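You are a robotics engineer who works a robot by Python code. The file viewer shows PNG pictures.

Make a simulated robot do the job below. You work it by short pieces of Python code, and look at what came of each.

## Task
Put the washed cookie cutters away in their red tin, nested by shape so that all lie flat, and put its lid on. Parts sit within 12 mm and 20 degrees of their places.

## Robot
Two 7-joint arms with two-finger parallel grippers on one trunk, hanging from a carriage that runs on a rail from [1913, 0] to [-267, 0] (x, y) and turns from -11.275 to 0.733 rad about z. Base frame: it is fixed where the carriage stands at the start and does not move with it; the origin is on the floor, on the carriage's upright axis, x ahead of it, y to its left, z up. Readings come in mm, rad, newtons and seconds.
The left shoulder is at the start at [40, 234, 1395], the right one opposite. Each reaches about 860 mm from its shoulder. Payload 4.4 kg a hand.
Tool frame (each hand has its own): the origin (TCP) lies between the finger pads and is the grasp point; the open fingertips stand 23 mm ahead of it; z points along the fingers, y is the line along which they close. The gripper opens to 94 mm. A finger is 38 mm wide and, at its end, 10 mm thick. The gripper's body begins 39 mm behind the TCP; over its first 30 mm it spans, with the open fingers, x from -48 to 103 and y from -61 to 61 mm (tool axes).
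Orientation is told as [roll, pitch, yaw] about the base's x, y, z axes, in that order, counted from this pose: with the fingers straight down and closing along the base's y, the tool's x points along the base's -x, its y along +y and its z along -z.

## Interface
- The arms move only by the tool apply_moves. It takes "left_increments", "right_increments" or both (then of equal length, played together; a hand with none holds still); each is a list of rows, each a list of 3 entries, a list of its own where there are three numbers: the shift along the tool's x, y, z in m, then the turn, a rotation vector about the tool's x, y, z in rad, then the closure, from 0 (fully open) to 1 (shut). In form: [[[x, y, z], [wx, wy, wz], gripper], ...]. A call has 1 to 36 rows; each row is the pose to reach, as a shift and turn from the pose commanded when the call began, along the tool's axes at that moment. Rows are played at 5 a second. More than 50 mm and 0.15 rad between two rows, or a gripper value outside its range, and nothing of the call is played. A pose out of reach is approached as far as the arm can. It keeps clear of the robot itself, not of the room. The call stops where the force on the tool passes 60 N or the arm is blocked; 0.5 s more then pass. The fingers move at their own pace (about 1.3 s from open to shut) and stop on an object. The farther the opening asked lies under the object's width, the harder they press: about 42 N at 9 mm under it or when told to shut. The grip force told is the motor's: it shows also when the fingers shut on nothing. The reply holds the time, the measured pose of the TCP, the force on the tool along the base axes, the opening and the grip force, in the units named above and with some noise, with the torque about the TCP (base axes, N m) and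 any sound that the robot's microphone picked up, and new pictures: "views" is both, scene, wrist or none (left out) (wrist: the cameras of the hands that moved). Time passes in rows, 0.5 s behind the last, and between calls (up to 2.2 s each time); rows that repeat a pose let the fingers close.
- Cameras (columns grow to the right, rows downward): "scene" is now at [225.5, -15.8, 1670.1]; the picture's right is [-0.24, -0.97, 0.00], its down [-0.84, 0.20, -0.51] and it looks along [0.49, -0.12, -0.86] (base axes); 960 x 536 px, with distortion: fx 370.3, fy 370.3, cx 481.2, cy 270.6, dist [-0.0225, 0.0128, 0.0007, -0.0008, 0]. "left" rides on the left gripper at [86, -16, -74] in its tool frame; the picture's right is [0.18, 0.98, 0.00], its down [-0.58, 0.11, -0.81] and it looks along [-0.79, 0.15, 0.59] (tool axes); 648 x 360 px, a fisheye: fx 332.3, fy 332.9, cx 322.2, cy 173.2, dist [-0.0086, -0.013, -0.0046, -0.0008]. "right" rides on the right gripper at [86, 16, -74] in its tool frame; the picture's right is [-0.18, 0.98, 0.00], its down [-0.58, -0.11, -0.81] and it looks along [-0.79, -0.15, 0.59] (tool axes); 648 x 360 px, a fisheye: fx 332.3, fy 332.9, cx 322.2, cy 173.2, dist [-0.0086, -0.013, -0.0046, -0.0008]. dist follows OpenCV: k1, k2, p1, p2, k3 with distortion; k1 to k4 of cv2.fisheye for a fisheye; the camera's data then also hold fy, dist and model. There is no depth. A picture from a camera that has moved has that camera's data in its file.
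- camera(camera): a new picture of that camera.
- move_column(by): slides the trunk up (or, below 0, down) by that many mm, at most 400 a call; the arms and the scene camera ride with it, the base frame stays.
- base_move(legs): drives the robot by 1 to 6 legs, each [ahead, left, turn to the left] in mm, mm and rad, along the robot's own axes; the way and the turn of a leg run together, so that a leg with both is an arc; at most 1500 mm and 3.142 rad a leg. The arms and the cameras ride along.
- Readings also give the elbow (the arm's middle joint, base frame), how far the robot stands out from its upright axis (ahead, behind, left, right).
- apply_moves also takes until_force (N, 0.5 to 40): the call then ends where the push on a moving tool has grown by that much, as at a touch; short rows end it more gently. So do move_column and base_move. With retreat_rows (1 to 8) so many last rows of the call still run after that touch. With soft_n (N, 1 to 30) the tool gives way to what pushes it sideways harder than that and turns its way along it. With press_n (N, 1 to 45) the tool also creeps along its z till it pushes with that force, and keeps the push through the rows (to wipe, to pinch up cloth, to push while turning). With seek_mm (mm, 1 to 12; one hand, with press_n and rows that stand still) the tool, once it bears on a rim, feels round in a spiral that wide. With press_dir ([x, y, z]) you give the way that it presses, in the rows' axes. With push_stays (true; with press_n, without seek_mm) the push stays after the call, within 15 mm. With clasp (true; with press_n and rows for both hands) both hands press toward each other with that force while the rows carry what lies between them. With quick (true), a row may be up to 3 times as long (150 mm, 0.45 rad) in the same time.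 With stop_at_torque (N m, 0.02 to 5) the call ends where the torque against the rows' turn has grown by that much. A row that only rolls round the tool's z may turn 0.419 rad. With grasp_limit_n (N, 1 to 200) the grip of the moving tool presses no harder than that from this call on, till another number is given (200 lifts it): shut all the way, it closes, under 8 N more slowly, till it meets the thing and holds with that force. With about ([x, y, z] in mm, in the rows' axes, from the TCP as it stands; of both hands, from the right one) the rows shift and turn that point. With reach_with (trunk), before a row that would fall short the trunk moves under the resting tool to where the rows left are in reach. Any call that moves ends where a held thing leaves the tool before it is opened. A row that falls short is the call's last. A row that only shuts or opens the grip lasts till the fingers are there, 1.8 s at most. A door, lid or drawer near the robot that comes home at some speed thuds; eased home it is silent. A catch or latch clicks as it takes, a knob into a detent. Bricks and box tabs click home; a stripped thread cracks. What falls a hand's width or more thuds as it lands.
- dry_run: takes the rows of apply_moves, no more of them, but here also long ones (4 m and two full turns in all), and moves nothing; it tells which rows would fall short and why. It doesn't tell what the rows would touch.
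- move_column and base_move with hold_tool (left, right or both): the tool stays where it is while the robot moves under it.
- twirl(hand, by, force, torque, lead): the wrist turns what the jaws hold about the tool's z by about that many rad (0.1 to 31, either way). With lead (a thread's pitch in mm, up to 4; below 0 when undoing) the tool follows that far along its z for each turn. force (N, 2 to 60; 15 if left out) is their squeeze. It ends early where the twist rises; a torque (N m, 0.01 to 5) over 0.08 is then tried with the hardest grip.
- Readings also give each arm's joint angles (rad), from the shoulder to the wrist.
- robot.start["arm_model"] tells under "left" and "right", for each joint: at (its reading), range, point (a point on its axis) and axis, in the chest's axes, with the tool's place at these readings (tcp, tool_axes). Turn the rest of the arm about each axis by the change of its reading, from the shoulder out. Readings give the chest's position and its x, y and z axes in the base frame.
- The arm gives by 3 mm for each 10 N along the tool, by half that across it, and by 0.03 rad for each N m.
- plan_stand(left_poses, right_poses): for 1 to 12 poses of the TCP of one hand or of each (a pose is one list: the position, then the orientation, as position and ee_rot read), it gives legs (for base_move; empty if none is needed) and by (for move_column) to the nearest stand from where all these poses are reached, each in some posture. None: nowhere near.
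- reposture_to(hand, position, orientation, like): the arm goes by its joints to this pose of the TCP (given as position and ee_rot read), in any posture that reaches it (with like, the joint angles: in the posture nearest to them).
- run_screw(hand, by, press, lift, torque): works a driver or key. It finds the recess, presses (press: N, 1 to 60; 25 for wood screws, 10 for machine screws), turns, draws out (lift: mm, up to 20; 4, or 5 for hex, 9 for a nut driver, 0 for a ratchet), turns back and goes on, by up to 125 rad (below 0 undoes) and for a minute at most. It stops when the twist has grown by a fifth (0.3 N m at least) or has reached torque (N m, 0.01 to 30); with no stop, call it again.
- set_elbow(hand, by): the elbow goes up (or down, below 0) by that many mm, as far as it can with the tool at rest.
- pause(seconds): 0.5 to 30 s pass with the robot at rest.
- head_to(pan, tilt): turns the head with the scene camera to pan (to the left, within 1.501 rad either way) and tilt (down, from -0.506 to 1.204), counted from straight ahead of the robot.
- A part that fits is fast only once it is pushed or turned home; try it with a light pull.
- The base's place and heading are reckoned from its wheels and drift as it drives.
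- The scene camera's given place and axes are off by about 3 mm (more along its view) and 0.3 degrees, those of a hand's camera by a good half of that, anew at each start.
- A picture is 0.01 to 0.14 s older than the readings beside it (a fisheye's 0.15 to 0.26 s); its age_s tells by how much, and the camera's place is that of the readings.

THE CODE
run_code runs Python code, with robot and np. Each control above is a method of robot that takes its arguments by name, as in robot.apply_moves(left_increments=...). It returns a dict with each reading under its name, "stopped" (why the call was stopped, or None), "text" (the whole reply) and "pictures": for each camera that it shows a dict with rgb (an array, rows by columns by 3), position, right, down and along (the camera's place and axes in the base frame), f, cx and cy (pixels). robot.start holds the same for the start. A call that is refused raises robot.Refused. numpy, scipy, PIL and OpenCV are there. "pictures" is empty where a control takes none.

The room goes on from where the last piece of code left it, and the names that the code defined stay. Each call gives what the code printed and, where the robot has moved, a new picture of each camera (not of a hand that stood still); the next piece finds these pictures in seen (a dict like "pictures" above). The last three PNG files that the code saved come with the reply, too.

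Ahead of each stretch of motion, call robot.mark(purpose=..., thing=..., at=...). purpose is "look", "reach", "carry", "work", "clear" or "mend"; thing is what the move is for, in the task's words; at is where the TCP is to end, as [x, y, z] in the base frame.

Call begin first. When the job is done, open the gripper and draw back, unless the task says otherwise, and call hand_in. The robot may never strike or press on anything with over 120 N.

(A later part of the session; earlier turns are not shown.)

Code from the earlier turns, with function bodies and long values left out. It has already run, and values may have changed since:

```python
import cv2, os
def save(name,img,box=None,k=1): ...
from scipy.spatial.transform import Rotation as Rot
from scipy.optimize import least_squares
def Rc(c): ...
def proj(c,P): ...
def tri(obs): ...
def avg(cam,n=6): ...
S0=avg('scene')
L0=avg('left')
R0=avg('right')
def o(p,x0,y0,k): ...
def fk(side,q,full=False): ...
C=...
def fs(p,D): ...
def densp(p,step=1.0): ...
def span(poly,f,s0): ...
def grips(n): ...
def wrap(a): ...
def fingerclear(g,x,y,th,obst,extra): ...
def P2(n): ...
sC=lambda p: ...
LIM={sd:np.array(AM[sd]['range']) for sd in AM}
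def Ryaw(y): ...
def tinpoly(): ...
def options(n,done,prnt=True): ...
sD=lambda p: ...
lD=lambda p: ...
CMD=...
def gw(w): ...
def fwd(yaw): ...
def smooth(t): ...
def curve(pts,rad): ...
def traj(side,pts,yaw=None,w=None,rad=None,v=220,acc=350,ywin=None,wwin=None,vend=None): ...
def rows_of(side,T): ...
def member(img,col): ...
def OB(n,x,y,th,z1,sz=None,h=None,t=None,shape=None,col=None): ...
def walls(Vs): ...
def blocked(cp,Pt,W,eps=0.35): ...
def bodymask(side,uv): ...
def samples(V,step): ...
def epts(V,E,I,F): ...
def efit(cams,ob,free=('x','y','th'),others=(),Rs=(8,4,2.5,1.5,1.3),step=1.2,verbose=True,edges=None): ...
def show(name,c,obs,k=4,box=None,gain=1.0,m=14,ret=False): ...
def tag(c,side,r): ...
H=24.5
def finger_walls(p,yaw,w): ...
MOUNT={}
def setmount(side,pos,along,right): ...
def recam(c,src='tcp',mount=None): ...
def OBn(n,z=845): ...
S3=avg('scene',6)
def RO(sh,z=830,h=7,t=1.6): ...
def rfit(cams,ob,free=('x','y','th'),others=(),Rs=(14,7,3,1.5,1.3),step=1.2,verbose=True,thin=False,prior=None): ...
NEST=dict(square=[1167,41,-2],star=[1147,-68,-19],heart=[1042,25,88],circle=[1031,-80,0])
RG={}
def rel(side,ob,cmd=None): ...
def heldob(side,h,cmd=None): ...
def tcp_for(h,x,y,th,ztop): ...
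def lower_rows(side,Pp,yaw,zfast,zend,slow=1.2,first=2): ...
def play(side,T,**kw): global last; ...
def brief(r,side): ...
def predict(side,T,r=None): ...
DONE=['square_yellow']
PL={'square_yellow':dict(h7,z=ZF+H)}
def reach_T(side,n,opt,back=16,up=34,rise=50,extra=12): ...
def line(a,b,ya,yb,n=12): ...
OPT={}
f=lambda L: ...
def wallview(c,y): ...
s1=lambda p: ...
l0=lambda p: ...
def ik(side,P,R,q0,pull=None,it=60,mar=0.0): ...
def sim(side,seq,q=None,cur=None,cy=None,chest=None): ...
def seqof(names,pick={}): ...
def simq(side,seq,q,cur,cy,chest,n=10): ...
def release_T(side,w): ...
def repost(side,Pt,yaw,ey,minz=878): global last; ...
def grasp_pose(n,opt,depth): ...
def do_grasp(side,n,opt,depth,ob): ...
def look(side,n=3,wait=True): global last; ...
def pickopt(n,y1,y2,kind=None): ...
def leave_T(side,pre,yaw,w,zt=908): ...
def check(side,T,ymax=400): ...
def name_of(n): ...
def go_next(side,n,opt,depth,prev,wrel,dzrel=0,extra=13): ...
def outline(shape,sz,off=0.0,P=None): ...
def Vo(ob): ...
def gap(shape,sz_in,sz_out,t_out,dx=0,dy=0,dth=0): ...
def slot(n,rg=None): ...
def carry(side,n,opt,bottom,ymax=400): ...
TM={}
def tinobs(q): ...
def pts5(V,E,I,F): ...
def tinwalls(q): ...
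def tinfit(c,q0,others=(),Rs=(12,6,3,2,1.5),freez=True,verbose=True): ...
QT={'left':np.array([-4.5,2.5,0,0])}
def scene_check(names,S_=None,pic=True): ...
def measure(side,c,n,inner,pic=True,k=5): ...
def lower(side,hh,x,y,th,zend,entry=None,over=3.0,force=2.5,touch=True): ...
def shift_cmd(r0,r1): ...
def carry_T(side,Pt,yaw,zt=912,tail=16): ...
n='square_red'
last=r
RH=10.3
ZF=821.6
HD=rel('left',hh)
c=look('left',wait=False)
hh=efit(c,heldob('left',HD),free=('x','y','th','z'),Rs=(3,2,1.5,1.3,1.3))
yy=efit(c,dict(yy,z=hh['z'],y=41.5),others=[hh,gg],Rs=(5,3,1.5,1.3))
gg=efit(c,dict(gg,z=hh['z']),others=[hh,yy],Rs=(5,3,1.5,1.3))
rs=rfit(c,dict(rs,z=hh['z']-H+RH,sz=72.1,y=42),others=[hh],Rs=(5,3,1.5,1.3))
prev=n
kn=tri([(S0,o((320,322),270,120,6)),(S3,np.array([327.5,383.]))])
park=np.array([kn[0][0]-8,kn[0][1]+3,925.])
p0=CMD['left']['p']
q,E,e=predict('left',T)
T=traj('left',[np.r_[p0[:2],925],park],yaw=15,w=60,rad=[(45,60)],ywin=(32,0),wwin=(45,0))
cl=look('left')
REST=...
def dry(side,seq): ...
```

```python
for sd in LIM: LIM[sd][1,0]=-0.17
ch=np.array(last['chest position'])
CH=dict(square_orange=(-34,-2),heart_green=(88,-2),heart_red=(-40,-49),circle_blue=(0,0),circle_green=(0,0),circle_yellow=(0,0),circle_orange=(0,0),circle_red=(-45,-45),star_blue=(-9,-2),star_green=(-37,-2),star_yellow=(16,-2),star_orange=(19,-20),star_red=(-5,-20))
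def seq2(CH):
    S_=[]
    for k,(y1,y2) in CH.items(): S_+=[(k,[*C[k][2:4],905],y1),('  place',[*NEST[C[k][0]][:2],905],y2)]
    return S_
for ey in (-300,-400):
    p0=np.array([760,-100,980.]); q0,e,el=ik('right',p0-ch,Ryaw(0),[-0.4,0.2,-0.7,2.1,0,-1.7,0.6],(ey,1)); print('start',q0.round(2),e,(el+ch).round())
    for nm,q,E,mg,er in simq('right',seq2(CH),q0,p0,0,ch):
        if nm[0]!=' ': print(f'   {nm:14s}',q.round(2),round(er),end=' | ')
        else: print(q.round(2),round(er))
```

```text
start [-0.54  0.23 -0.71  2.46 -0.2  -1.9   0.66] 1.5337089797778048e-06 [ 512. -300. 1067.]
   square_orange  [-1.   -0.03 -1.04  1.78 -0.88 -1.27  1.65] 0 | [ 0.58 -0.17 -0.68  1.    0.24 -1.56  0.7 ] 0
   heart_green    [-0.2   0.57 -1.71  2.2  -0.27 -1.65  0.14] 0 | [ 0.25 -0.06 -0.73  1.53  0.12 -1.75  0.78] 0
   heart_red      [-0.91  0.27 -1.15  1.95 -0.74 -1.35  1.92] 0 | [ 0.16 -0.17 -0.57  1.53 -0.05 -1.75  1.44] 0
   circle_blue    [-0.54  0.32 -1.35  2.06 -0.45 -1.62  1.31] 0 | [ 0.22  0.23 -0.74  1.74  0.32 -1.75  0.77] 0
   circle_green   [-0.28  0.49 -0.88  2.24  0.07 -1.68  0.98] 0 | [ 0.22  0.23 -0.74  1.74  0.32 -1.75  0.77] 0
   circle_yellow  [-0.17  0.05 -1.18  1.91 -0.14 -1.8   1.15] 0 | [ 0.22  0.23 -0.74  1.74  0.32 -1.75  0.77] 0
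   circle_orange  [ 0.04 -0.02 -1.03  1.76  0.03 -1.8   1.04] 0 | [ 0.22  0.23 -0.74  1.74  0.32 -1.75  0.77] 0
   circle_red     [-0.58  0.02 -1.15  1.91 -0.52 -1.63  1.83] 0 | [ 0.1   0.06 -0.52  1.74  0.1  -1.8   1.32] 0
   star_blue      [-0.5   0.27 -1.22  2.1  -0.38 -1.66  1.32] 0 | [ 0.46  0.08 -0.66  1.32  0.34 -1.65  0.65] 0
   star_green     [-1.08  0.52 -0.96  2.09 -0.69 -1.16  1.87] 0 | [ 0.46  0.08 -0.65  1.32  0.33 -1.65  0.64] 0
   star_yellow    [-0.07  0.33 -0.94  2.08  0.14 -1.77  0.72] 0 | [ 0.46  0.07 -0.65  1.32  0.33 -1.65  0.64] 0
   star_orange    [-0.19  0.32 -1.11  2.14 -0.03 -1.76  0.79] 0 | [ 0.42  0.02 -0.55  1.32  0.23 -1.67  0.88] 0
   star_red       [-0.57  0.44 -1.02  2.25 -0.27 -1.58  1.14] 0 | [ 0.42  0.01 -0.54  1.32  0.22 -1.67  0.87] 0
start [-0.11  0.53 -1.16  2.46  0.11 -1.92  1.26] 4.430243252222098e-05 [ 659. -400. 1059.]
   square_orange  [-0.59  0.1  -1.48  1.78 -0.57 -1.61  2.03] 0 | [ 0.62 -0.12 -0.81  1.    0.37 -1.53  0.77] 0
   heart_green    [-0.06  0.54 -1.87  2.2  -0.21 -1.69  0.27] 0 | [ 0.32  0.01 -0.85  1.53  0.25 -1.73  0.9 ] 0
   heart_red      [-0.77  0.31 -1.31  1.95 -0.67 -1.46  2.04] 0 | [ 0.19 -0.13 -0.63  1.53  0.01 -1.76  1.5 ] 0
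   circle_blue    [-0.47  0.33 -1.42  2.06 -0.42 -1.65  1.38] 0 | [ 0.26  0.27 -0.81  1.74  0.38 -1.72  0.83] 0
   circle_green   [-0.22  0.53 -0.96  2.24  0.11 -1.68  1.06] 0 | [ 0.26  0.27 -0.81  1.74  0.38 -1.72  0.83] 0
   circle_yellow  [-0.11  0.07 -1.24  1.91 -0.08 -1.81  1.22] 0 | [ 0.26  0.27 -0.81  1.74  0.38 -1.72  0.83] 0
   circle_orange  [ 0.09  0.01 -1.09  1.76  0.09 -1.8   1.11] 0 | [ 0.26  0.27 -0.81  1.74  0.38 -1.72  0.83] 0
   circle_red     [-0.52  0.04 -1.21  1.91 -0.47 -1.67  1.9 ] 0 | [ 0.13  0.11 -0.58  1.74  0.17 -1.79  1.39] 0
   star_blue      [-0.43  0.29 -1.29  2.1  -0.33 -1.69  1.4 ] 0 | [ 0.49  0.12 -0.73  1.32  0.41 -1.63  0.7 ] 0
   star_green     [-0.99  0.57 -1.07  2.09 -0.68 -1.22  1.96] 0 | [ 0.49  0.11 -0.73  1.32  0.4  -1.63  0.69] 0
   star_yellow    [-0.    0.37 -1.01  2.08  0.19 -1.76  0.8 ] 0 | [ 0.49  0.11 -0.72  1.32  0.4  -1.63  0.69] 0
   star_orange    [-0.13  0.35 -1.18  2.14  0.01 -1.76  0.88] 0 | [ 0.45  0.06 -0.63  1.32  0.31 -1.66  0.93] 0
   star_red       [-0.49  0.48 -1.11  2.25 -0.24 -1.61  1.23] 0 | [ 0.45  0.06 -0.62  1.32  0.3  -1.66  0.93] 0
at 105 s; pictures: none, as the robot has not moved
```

```python
qc=np.array(last['right_joint angles']); pc=fk('right',qc)[0]+ch
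def devi(q1):
    Z=np.array([fk('right',qc+(q1-qc)*t)[0]+ch for t in np.linspace(0,1,21)]); a,b=Z[0],Z[-1]; t=np.clip((Z-a)@(b-a)/((b-a)@(b-a)),0,1)
    return np.linalg.norm(Z-(a+t[:,None]*(b-a)),axis=1).max(),Z
for Pt in ([760,-100,980],[650,0,960],[600,30,950],[540,70,950],[505,85,900]):
    for ey in (-250,-330):
        q1,e,el=ik('right',np.array(Pt)-ch,Ryaw(-30),[-0.4,0.2,-1.2,2.1,-0.3,-1.7,1.5],(ey,1)); d,Z=devi(q1)
        print(Pt,ey,q1.round(2),round(e),'dev',round(d),'min z',Z[:,2].min().round(),'max y',Z[:,1].max().round(),'mid',Z[10].round())
```

```text
[760, -100, 980] -250 [-0.65  0.09 -0.6   2.46 -0.3  -1.85  0.98] 0 dev 239 min z 980.0 max y 15.0 mid [ 981.   -3. 1244.]
[760, -100, 980] -330 [-0.46  0.32 -0.8   2.46 -0.13 -1.92  1.32] 0 dev 226 min z 980.0 max y 6.0 mid [ 977.   -5. 1229.]
[650, 0, 960] -250 [-0.75  0.11 -1.01  2.25 -0.57 -1.69  1.34] 0 dev 198 min z 956.0 max y 50.0 mid [ 918.   50. 1154.]
[650, 0, 960] -330 [-0.06  0.34 -1.63  2.25 -0.09 -2.01  2.1 ] 59 dev 215 min z 946.0 max y 60.0 mid [ 918.   57. 1149.]
[600, 30, 950] -250 [-0.77  0.12 -1.13  2.13 -0.64 -1.63  1.49] 0 dev 185 min z 942.0 max y 65.0 mid [ 897.   64. 1116.]
[600, 30, 950] -330 [-0.13  0.35 -1.73  2.15 -0.23 -2.01  2.1 ] 137 dev 213 min z 918.0 max y 63.0 mid [ 904.   60. 1109.]
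[540, 70, 950] -250 [-0.58  0.12 -1.46  1.98 -0.58 -1.75  1.85] 0 dev 184 min z 931.0 max y 98.0 mid [ 877.   87. 1079.]
[540, 70, 950] -330 [-0.24  0.36 -1.78  2.04 -0.44 -2.01  2.  ] 246 dev 212 min z 895.0 max y 61.0 mid [ 887.   59. 1066.]
[505, 85, 900] -250 [-0.73  0.12 -1.31  1.77 -0.72 -1.53  1.8 ] 63 dev 190 min z 868.0 max y 86.0 mid [ 880.   75. 1024.]
[505, 85, 900] -330 [-0.33  0.36 -1.75  1.86 -0.52 -2.01  1.96] 335 dev 220 min z 852.0 max y 50.0 mid [ 894.   50. 1021.]
at 105 s; pictures: none, as the robot has not moved
```

```python
n='square_orange'; C[n][2:4]=[509.5,87]; opt=pickopt(n,56,-2); G,yaw=grasp_pose(n,opt,6)
Pt=np.array([545,65,945.]); q1,e,el=ik('right',Pt-ch,Ryaw(40),[-0.6,0.1,-1.4,2.0,-0.6,-1.7,0.6],(-235,1)); d,Z=devi(q1); print(q1.round(2),e,d,Z[:,2].min(),Z[:,1].max())
assert d<198 and Z[:,2].min()>915
robot.mark(purpose='reach',thing=name_of(n),at=G.round().tolist())
r=robot.reposture_to(hand='right',position=Pt.tolist(),orientation=[0,0,float(np.radians(40))],like=q1.tolist()); last=r; brief(r,'right')
CMD['right'].update(p=Pt.copy(),yaw=40.,R=Ryaw(40))
T=traj('right',[np.r_[G[:2],912],np.r_[G[:2],888]],yaw=yaw,w=68,rad=[(30,16)],v=140); check('right',T)
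r=play('right',T)
c=look('right'); cpre=c
ob=efit(c,OBn(n,847.5),Rs=(18,10,5,2.5,1.5,1.5)); o2=efit(c,ob,free=('x','y','th','z'),Rs=(3,2,1.5,1.5,1.5))
show('a.png',c,[o2],k=5)
```

```text
square_orange s w 53.0 pick 56 32.0 place -2 5.1
[-0.82  0.08 -1.23  1.98 -0.73 -1.57  0.4 ] 3.088261539304504e-05 176.99732096977868 929.4460832245085 86.36374138725782
t=110.3 right p=[544.6, 64.8, 944.6] rot=[-0.003, 0.001, 0.695] F=[-0.1, -0.3, 0.6] w=94.1 gf=0.1 el=[417.9, -237.1, 1125.2] q=[-0.8, 0.09, -1.25, 1.99, -0.73, -1.59, 0.42] chz=1394.5
pred [-0.72  0.07 -1.3   1.74 -0.67 -1.47  0.33] elbow [ 441. -230. 1106.] err 0.0 | every row is in reach
t=112.7 right p=[509.7, 86.2, 888.9] rot=[-0.002, 0.001, 0.969] F=[-0.2, 1.1, 0.3] w=68.0 gf=0.0 el=[440.0, -228.2, 1103.0] q=[-0.73, 0.07, -1.3, 1.74, -0.68, -1.48, 0.32] chz=1394.4
   cmd [508.4  85.3 888. ] 55.7 rows 7
square_orange {'x': 512.06, 'y': 87.72, 'th': -34.63} rms 0.25 in (118, 312) sd [0.04, 0.04, 0.12]
square_orange {'x': 511.47, 'y': 86.49, 'th': -34.57, 'z': 849.95} rms 0.14 in (272, 311) sd [0.06, 0.06, 0.09, 0.1]
at 113 s; pictures: scene, right, left, a.png
```

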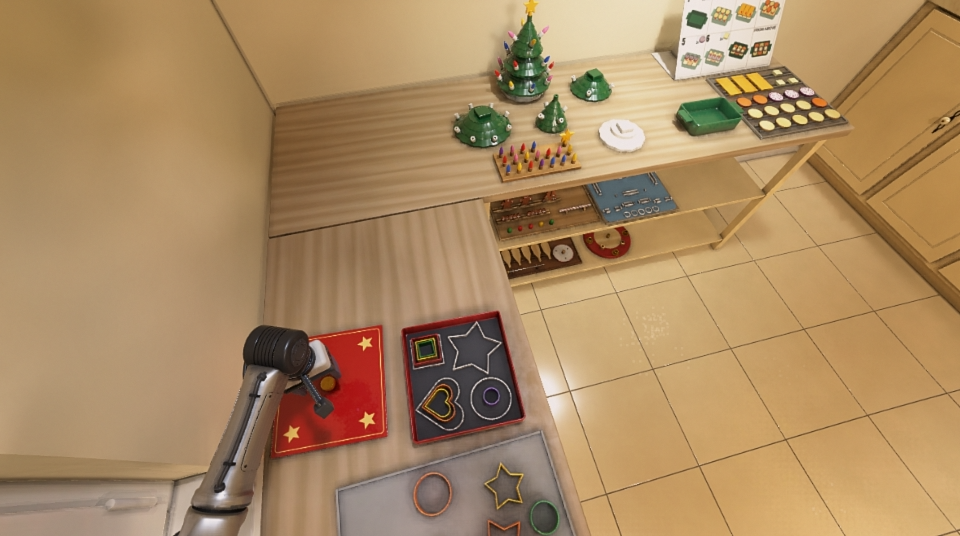

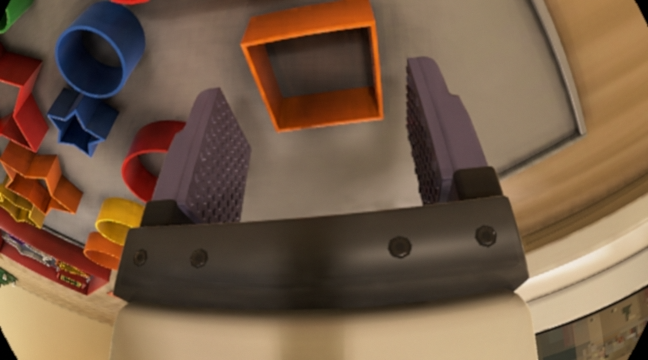

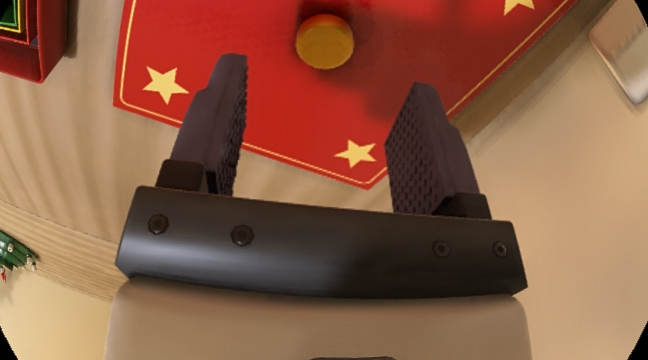

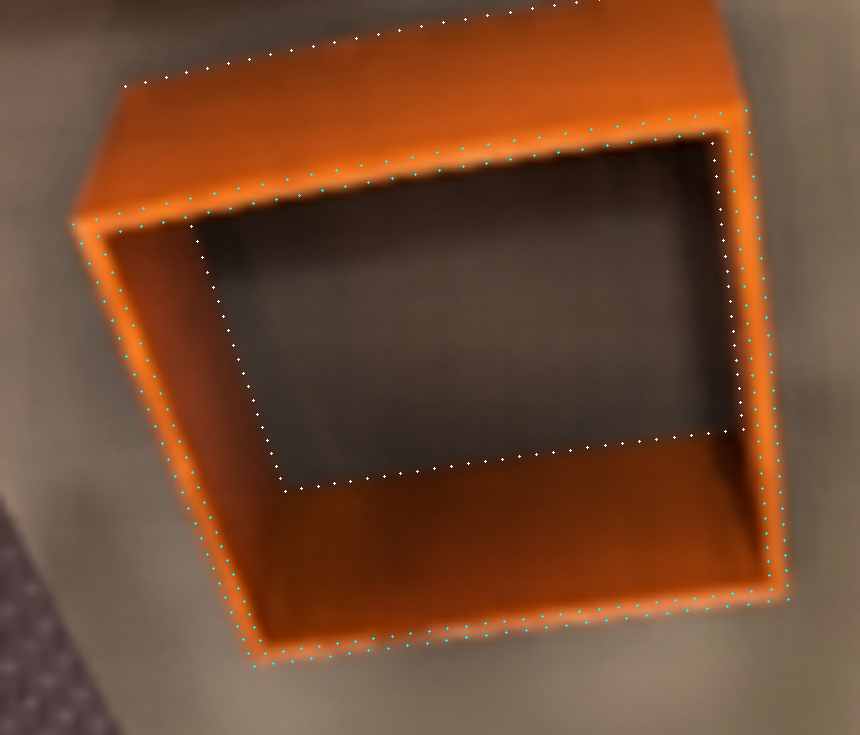

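```python
def tipview(cam,side,w,mount=None):
    mp,mR=mount or MOUNT[side]; d=dict(cam); d['position']=mp; d['right'],d['down'],d['along']=mR; ims=[]; UV=[]
    for y in (-w/2,w/2):
        for x in (18.5,-18.5):
            uv=proj(d,np.array([x,y,23.])); u0,v0=int(uv[0])-15,int(uv[1])-15
            im=cv2.resize(np.clip(cam['rgb'][v0:v0+30,u0:u0+30]*1.5,0,255).astype(np.uint8),None,fx=10,fy=10,interpolation=cv2.INTER_CUBIC)
            cv2.drawMarker(im,tuple(np.round((uv-[u0,v0]+.5)*10-.5).astype(int).tolist()),(0,255,255),cv2.MARKER_CROSS,9,1); ims.append(im); UV.append((u0,v0,x,y))
    return np.hstack(ims),UV
A=[tipview(R0,'right',94.1),tipview(c,'right',68),tipview(L0,'left',94.2),tipview(cl,'left',60)]
save('a.png',np.vstack([a[0] for a in A]))
```

```text
at 113 s; pictures: a.png
```

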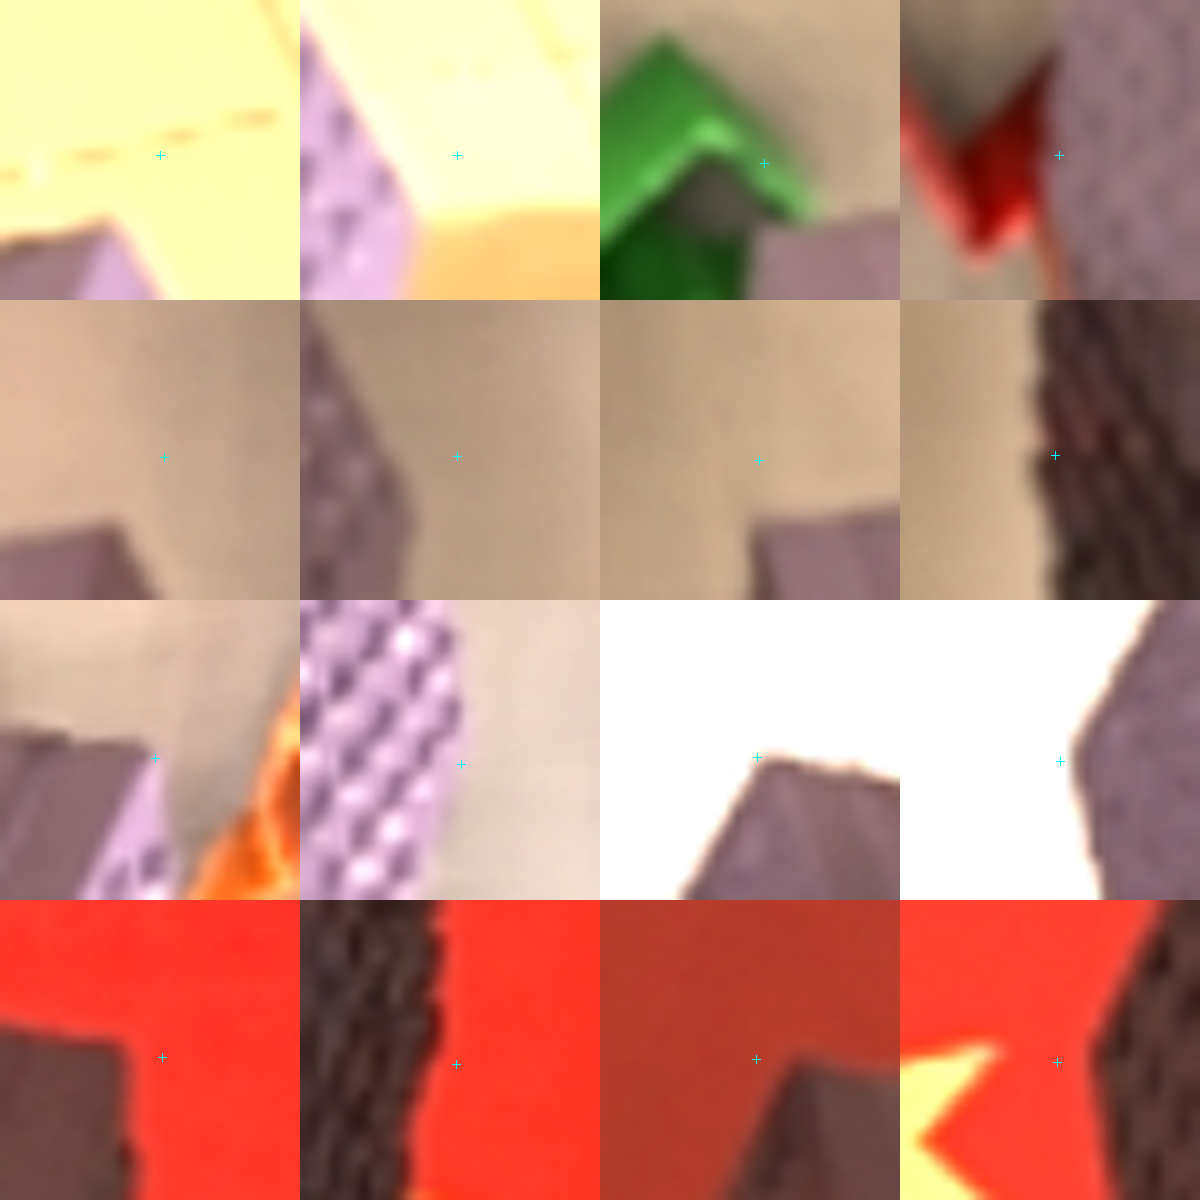

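```python
meas=[(112,214),(128,218),(157,230),(137,200),(121,221),(118,212),(152,222),(133,195)]; wts=np.array([[1,1],[1,.5],[1,1],[1,.15]]*2)
UV=A[0][1]+A[1][1]; mp0,mR0=MOUNT['right']
def res_(p):
    d=dict(R0); d['position']=mp0+p[:3]; d['right'],d['down'],d['along']=mR0@Rot.from_rotvec(p[3:6]).as_matrix().T
    e=[(proj(d,np.array([x,y,23.]))-o(m,u0,v0,10)) for m,(u0,v0,x,y) in zip(meas,UV)]
    return np.r_[(np.array(e)*wts).ravel()/.5,p[:3]/3,p[3:]/.003]
sol=least_squares(res_,np.zeros(6),x_scale=[1,1,1,.01,.01,.01]); print(sol.x.round(4),(sol.fun[:16]*.5).round(1))
MOUNT['right']=(mp0+sol.x[:3],mR0@Rot.from_rotvec(sol.x[3:]).as_matrix().T)
c=recam(c,'cmd'); o2=efit(c,o2,free=('x','y','th','z'),Rs=(10,5,3,2,1.5,1.5))
ob2=[efit(c,OBn(k,o2['z']),Rs=(14,8,4,2.5,1.5,1.5)) for k in ('circle_blue','star_blue')]; print([np.round(C[k][2:5],1) for k in ('circle_blue','star_blue')])
show('a.png',c,[o2]+ob2,k=4)
```

```text
[ 0.5269  0.925   3.1695  0.     -0.0008 -0.0039] [ 0.3  0.2 -0.7 -0.3 -0.2 -0.4  0.8  0.3  0.  -0.2  0.4  0.2 -0.8  0.3  0.4  0.4]
square_orange {'x': 510.2, 'y': 86.89, 'th': -34.35, 'z': 846.87} rms 0.13 in (272, 311) sd [0.06, 0.06, 0.09, 0.1]
circle_blue {'x': 572.25, 'y': -5.41} rms 0.24 in (169, 196) sd [0.05, 0.06]
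star_blue {'x': 630.94, 'y': 0.05, 'th': -28.84} rms 0.28 in (93, 183) sd [0.12, 0.15, 0.46]
[array([572.8,  -4.4,   0. ]), array([634.2,   0. , -27.2])]
at 113 s; pictures: a.png
```

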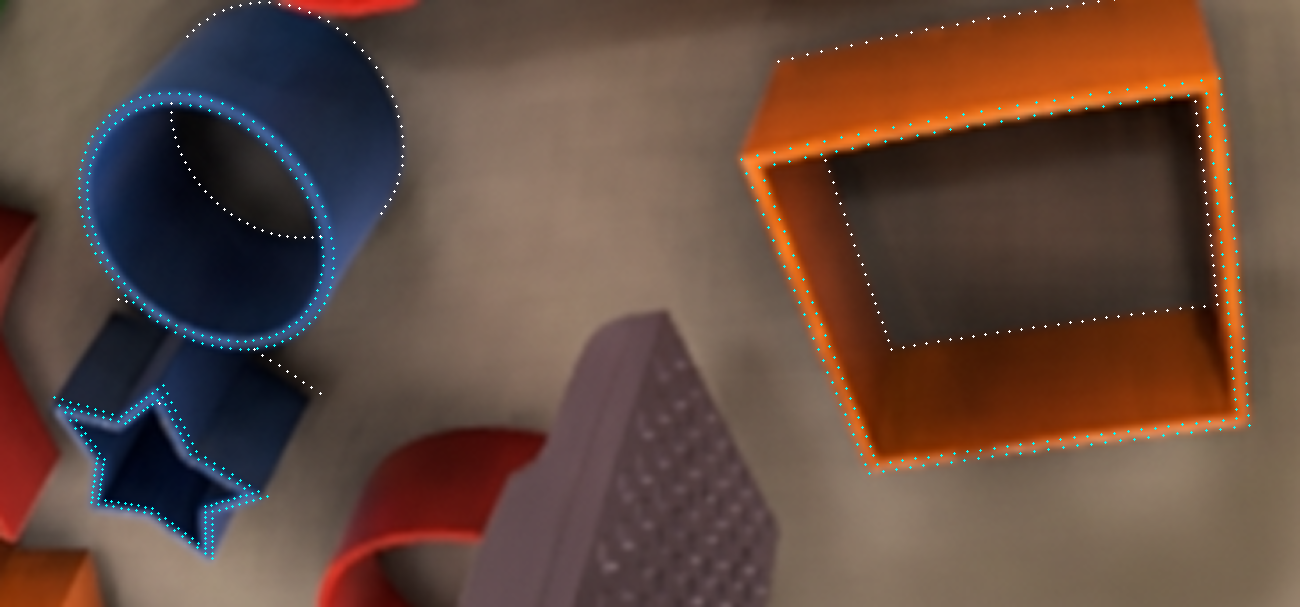

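```python
r=do_grasp('right',n,opt,6.5,o2)
cg=look('right',wait=False); hg=efit(cg,o2,free=('x','y','th','z'),Rs=(8,4,2,1.5,1.5)); HD=rel('right',hg); print(HD['d'],HD['dz'],HD['th'])
assert 50<r['right_gripper_width']<55
QT['right']=np.array([-5.,2.5,0,0])
RG['square'].update(x=1164,y=42,th=-2.1)
c=carry('right',n,opt,854)
hh,TO,res=measure('right',c,n,['square_red','square_yellow'])
```

```text
t=115.9 right p=[508.6, 86.8, 861.7] rot=[-0.002, 0.001, 0.969] F=[0.1, 0.0, -0.1] w=52.3 gf=12.5 el=[445.3, -224.8, 1102.1] q=[-0.7, 0.06, -1.27, 1.66, -0.66, -1.41, 0.34] chz=1394.5
   cmd [509.1  85.2 862.1] 55.7 rows 4
square_orange {'x': 510.13, 'y': 86.24, 'th': -34.31, 'z': 848.42} rms 0.24 in (286, 322) sd [0.05, 0.06, 0.09, 0.09]
[ 1.42253945 -0.30876771] -13.677563881489732 -89.96262275889411
pred [ 0.58 -0.17 -0.7   0.96  0.25 -1.52  0.7 ] elbow [ 574. -148. 1045.] err 0.0 | every row is in reach
t=120.6 right p=[1162.6, 42.9, 893.0] rot=[-0.006, -0.002, -0.038] F=[0.8, 0.0, 0.8] w=52.3 gf=12.3 el=[891.7, -132.7, 1100.2] q=[0.55, -0.23, -0.56, 0.95, 0.11, -1.53, 0.63] chz=1392.8
   cmd [1162.6   42.4  892.2] -2.1 rows 22
square_orange {'x': 1164.18, 'y': 41.94, 'th': -92.27, 'z': 877.58} rms 0.27 in (203, 322) sd [0.08, 0.04, 0.11, 0.1]
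  held [ 1.6  -0.36] -14.6 -90.13 | at grip [ 1.42 -0.31] -13.68 -89.96
tin [-3.89  0.44  0.16 -2.63] rms 0.13 in 256 {'star': 246, 'square': 10} sd [0.08 0.11 0.04 0.12]
  slot by ridges [1164.51   40.01   -1.96]
square_red {'x': 1164.43, 'y': 40.89, 'th': -2.23} rms 0.25 in (65, 103) sd [0.07, 0.09, 0.18]
square_red {'x': 1164.57, 'y': 40.89, 'th': -2.23, 'z': 846.74} rms 0.23 in (68, 103) sd [0.12, 0.09, 0.18, 0.21]
  slot by square_red [1164.43   40.89] z 847.1
  slot by square_red [1164.57   40.89] z 846.7
square_yellow {'x': 1161.9, 'y': 41.53, 'th': -1.88} rms 0.19 in (52, 78) sd [0.11, 0.16, 0.49]
square_yellow {'x': 1163.44, 'y': 40.88, 'th': -1.86, 'z': 845.39} rms 0.19 in (73, 78) sd [0.41, 0.12, 0.43, 0.43]
  slot by square_yellow [1161.9    41.53] z 847.1
  slot by square_yellow [1163.44   40.88] z 845.4
at 121 s; pictures: scene, right, a.png
```

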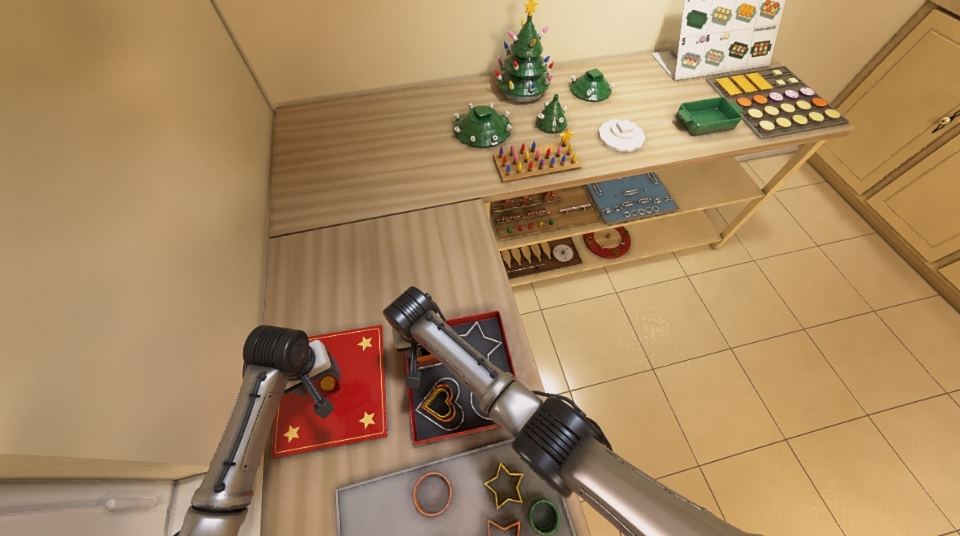

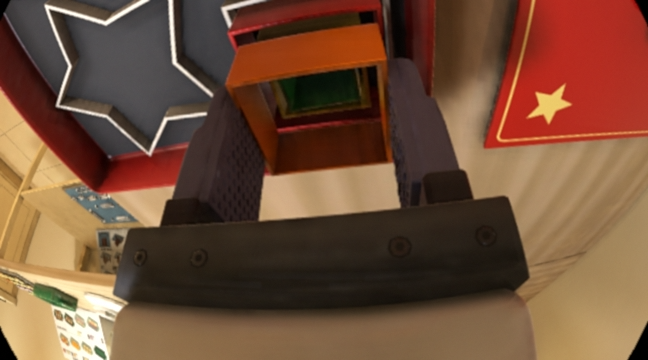

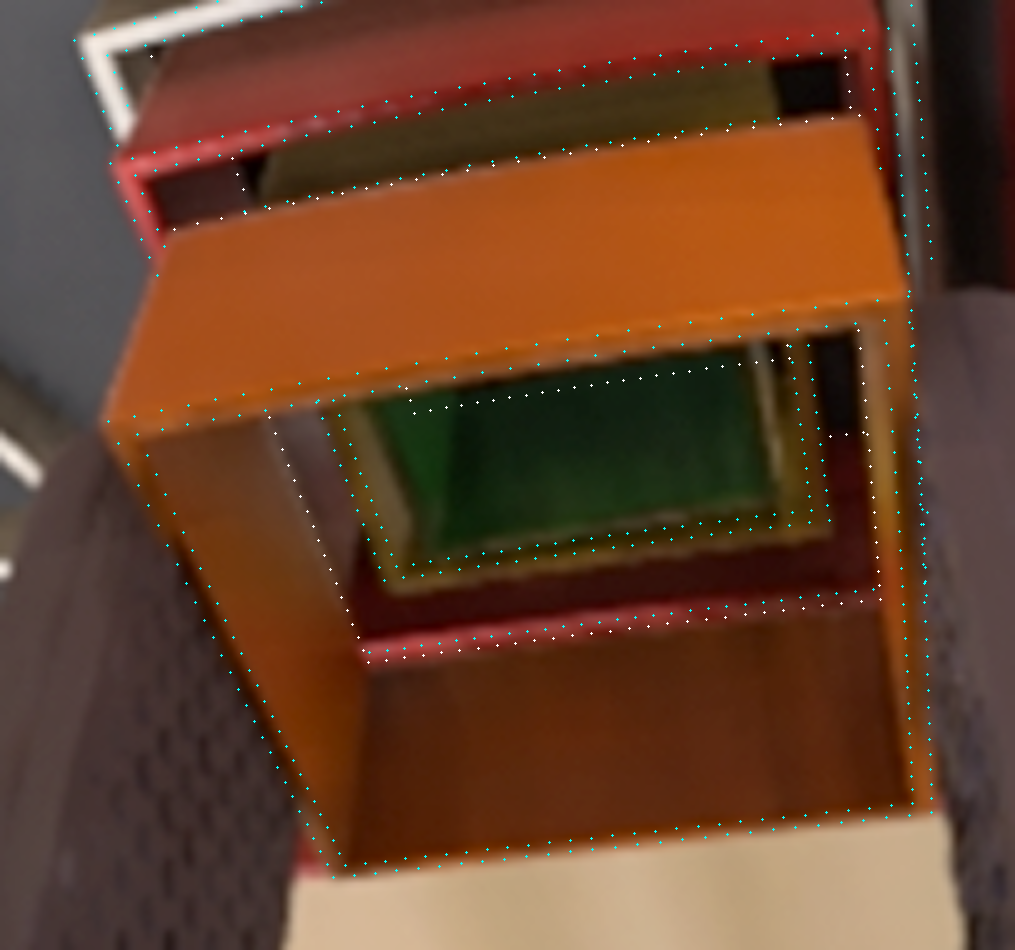

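```python
for z in (844.5,845.5,846.5):
    yy=efit(c,dict(PL['square_yellow'],x=1165.6+(845.5-z)*.9,y=40.9,z=z),others=[hh,res[0][1]],Rs=(1.5,1.3,1.3),edges='top')
    rr=efit(c,dict(res[0][1],x=1165.3+(845.5-z)*.7,z=z),others=[hh,yy],Rs=(2,1.5,1.3),edges='top')
yy=efit(c,dict(yy,x=1165.6,z=845.5),others=[hh,res[0][1]],Rs=(1.5,1.3,1.3),edges='top'); rr=efit(c,dict(rr,x=1165.3,z=845.5),others=[hh,yy],Rs=(2,1.5,1.3),edges='top')
h2=efit(c,dict(hh,z=892.2-14.0),Rs=(2,1.5,1.3))
show('a.png',c,[h2,yy,rr],k=6,gain=1.6)
```

```text
square_yellow {'x': 1166.49, 'y': 40.77, 'th': -1.92} rms 0.23 in (71, 80) sd [0.09, 0.1, 0.38]
square_red {'x': 1165.71, 'y': 41.1, 'th': -2.2} rms 0.26 in (55, 98) sd [0.07, 0.1, 0.21]
square_yellow {'x': 1165.55, 'y': 40.82, 'th': -1.81} rms 0.17 in (75, 80) sd [0.09, 0.09, 0.35]
square_red {'x': 1165.19, 'y': 40.96, 'th': -2.32} rms 0.25 in (49, 80) sd [0.07, 0.1, 0.22]
square_yellow {'x': 1164.62, 'y': 40.89, 'th': -1.75} rms 0.24 in (67, 79) sd [0.09, 0.1, 0.37]
square_red {'x': 1164.7, 'y': 40.89, 'th': -2.18} rms 0.25 in (62, 79) sd [0.07, 0.1, 0.22]
square_yellow {'x': 1165.55, 'y': 40.82, 'th': -1.81} rms 0.17 in (75, 80) sd [0.09, 0.09, 0.35]
square_red {'x': 1165.19, 'y': 40.96, 'th': -2.32} rms 0.25 in (49, 80) sd [0.07, 0.1, 0.22]
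square_orange {'x': 1163.8, 'y': 41.9, 'th': -92.21} rms 0.36 in (184, 322) sd [0.04, 0.04, 0.1]
at 121 s; pictures: a.png
```

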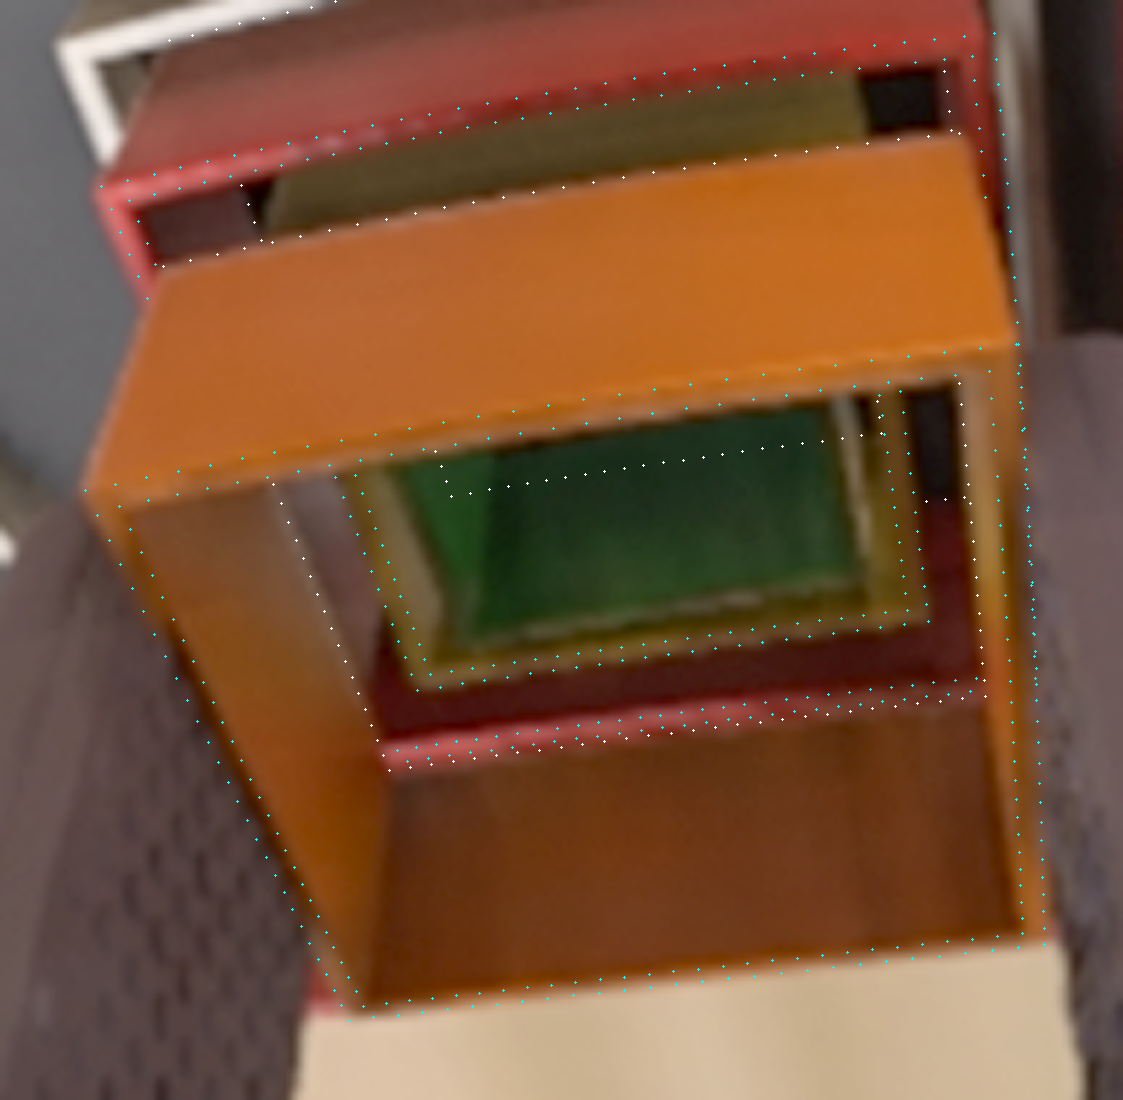

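```python
HD=rel('right',hh)
r=lower('right',hh,1165.4,40.95,-2.1,871,entry=884.4,touch=False)
c=look('right',wait=False)
hh=efit(c,heldob('right',HD),Rs=(3,2,1.5,1.3,1.3))
rr=efit(c,rr,others=[hh,yy],Rs=(3,2,1.5,1.3)); yy=efit(c,yy,others=[hh,rr,PL['square_green']],Rs=(2,1.5,1.3),edges='top')
show('a.png',c,[hh,yy,rr],k=5,gain=1.6)
```

```text
shift [ 1.2 -1. ] turn 0.17
t=123.0 right p=[1165.0, 40.7, 871.8] rot=[-0.006, -0.002, -0.038] F=[-0.1, 0.9, 0.3] w=52.3 gf=12.1 el=[895.0, -129.3, 1103.4] q=[0.56, -0.24, -0.56, 0.86, 0.11, -1.46, 0.62] chz=1392.8
   cmd [1163.8   41.4  871. ] -2.0 rows 8
square_orange {'x': 1165.91, 'y': 40.9, 'th': -92.0} rms 0.29 in (122, 322) sd [0.04, 0.04, 0.13]
square_red {'x': 1164.94, 'y': 41.01, 'th': -1.86} rms 0.19 in (49, 114) sd [0.05, 0.11, 0.2]
square_yellow {'x': 1165.56, 'y': 41.53, 'th': -1.7} rms 0.16 in (29, 103) sd [6.0, 0.2, 0.5]
at 123 s; pictures: scene, right, a.png
```

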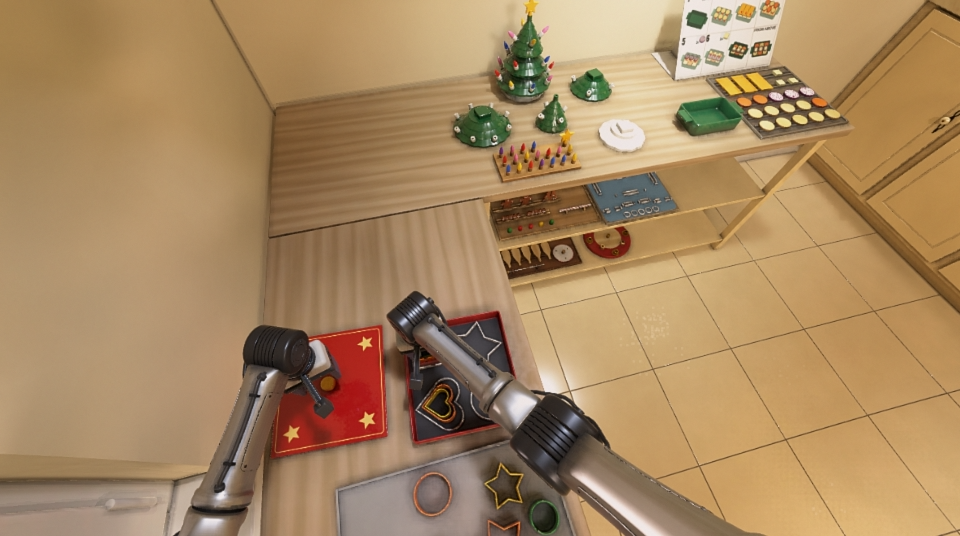

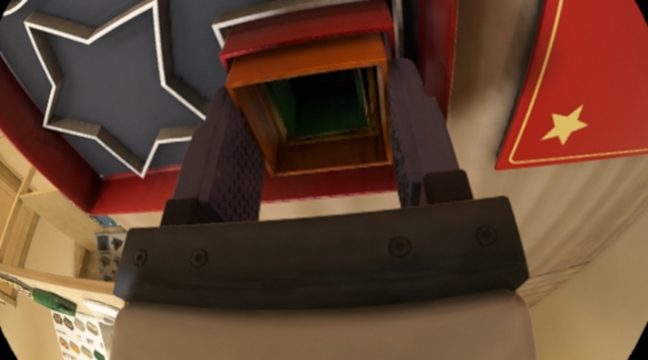

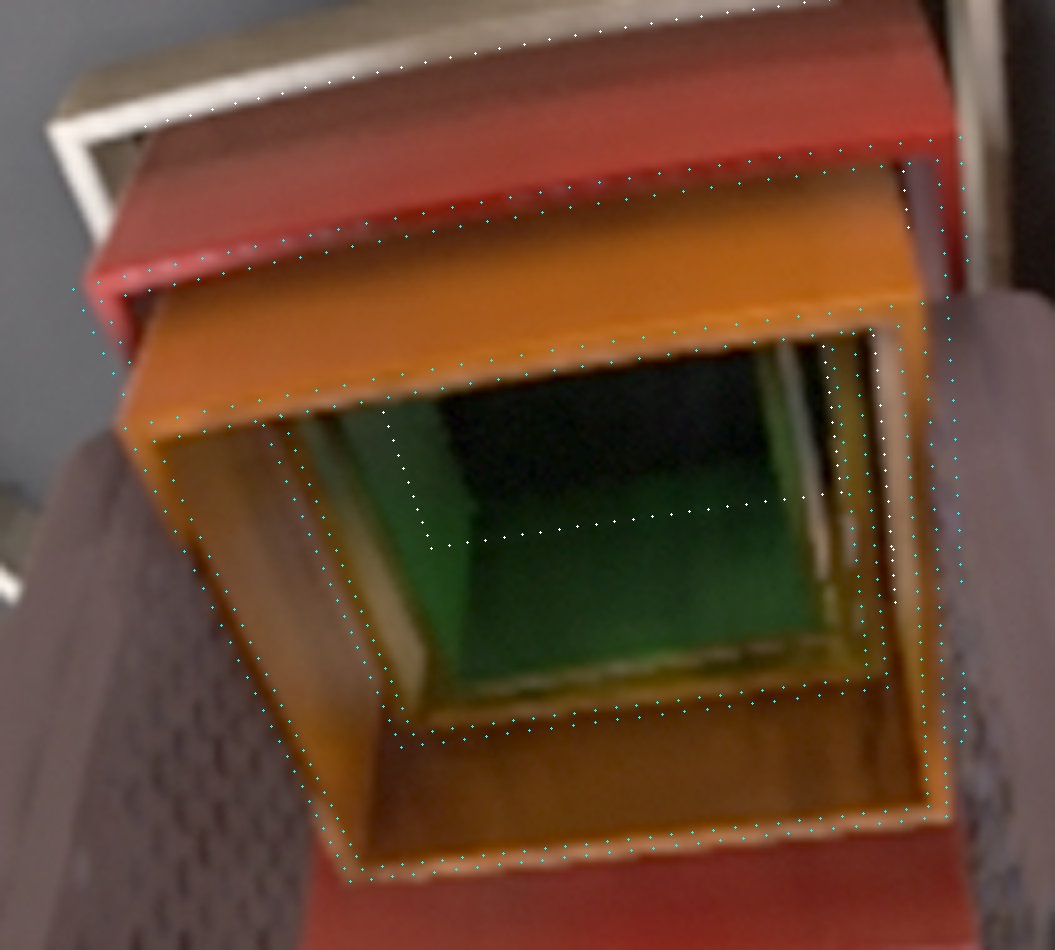

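```python
DONE.append(n); PL[n]=dict(hh,x=1163.3,y=42,z=ZF+H); prev=n
def prefit(side,c,n,pic=True):
    oth=[OBn(k,847) for k in C if k not in DONE and k!=n and np.hypot(C[k][2]-C[n][2],C[k][3]-C[n][3])<150]
    ob=efit(c,OBn(n,847),Rs=(18,10,5,2.5,1.5,1.5),others=oth); o2=efit(c,ob,free=('x','y','th','z'),Rs=(3,2,1.5,1.5,1.5),others=oth)
    print('  moved from map by',np.round([o2['x']-C[n][2],o2['y']-C[n][3],o2['th']-C[n][4]],1))
    if pic: show('p.png',c,[o2],k=4)
    return o2
n='heart_green'; options(n,DONE); opt=pickopt(n,41,-49,'sl')
c=go_next('right',n,opt,6.5,prev,58); cpre=c
o2=prefit('right',c,n)
S8=avg('scene',8); save('s.png',S8['rgb'],(395,305,530,450),7)
```

```text
heart_green tc w38 pick 88 (12) place -2 (29) | sl w37 pick 41 (9) place -49 (25) | sl w37 pick 135 (15) place 45 (28) | sl w37 pick -45 (15) place -135 (28)
heart_green sl w 37.0 pick 41 8.6 place -49 25.4
t=123.6 right p=[1164.9, 41.1, 872.0] rot=[0.0, -0.003, -0.033] F=[0.6, 0.6, -0.9] w=58.5 gf=0.1 el=[891.4, -134.7, 1100.7] q=[0.55, -0.24, -0.56, 0.87, 0.11, -1.45, 0.61] chz=1392.8
   >> left_mean force: [-0.19, 0.23, -0.31]
   >> right_mean force: [-0.33, 0.05, -0.12]
   cmd [1163.8   41.4  871. ] -2.0 rows 1
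pred [-0.39  0.58 -1.48  2.15 -0.34 -1.54  0.78] elbow [ 906. -150. 1102.] err 0.0 | every row is in reach
t=128.0 right p=[570.8, -89.2, 885.5] rot=[0.002, 0.0, 0.723] F=[0.3, 0.5, 1.4] w=55.1 gf=0.0 el=[514.6, -406.1, 1109.3] q=[-0.55, 0.56, -1.3, 2.15, -0.39, -1.48, 0.63] chz=1395.0
   cmd [571.5 -89.4 886. ] 41.4 rows 19
heart_green {'x': 575.52, 'y': -84.9, 'th': 180.2} rms 0.25 in (125, 189) sd [0.06, 0.05, 0.28]
heart_green {'x': 576.04, 'y': -84.57, 'th': 179.85, 'z': 846.02} rms 0.27 in (135, 190) sd [0.21, 0.14, 0.3, 0.37]
  moved from map by [3.6 0.3 1.5]
at 129 s; pictures: scene, right, p.png, s.png
```

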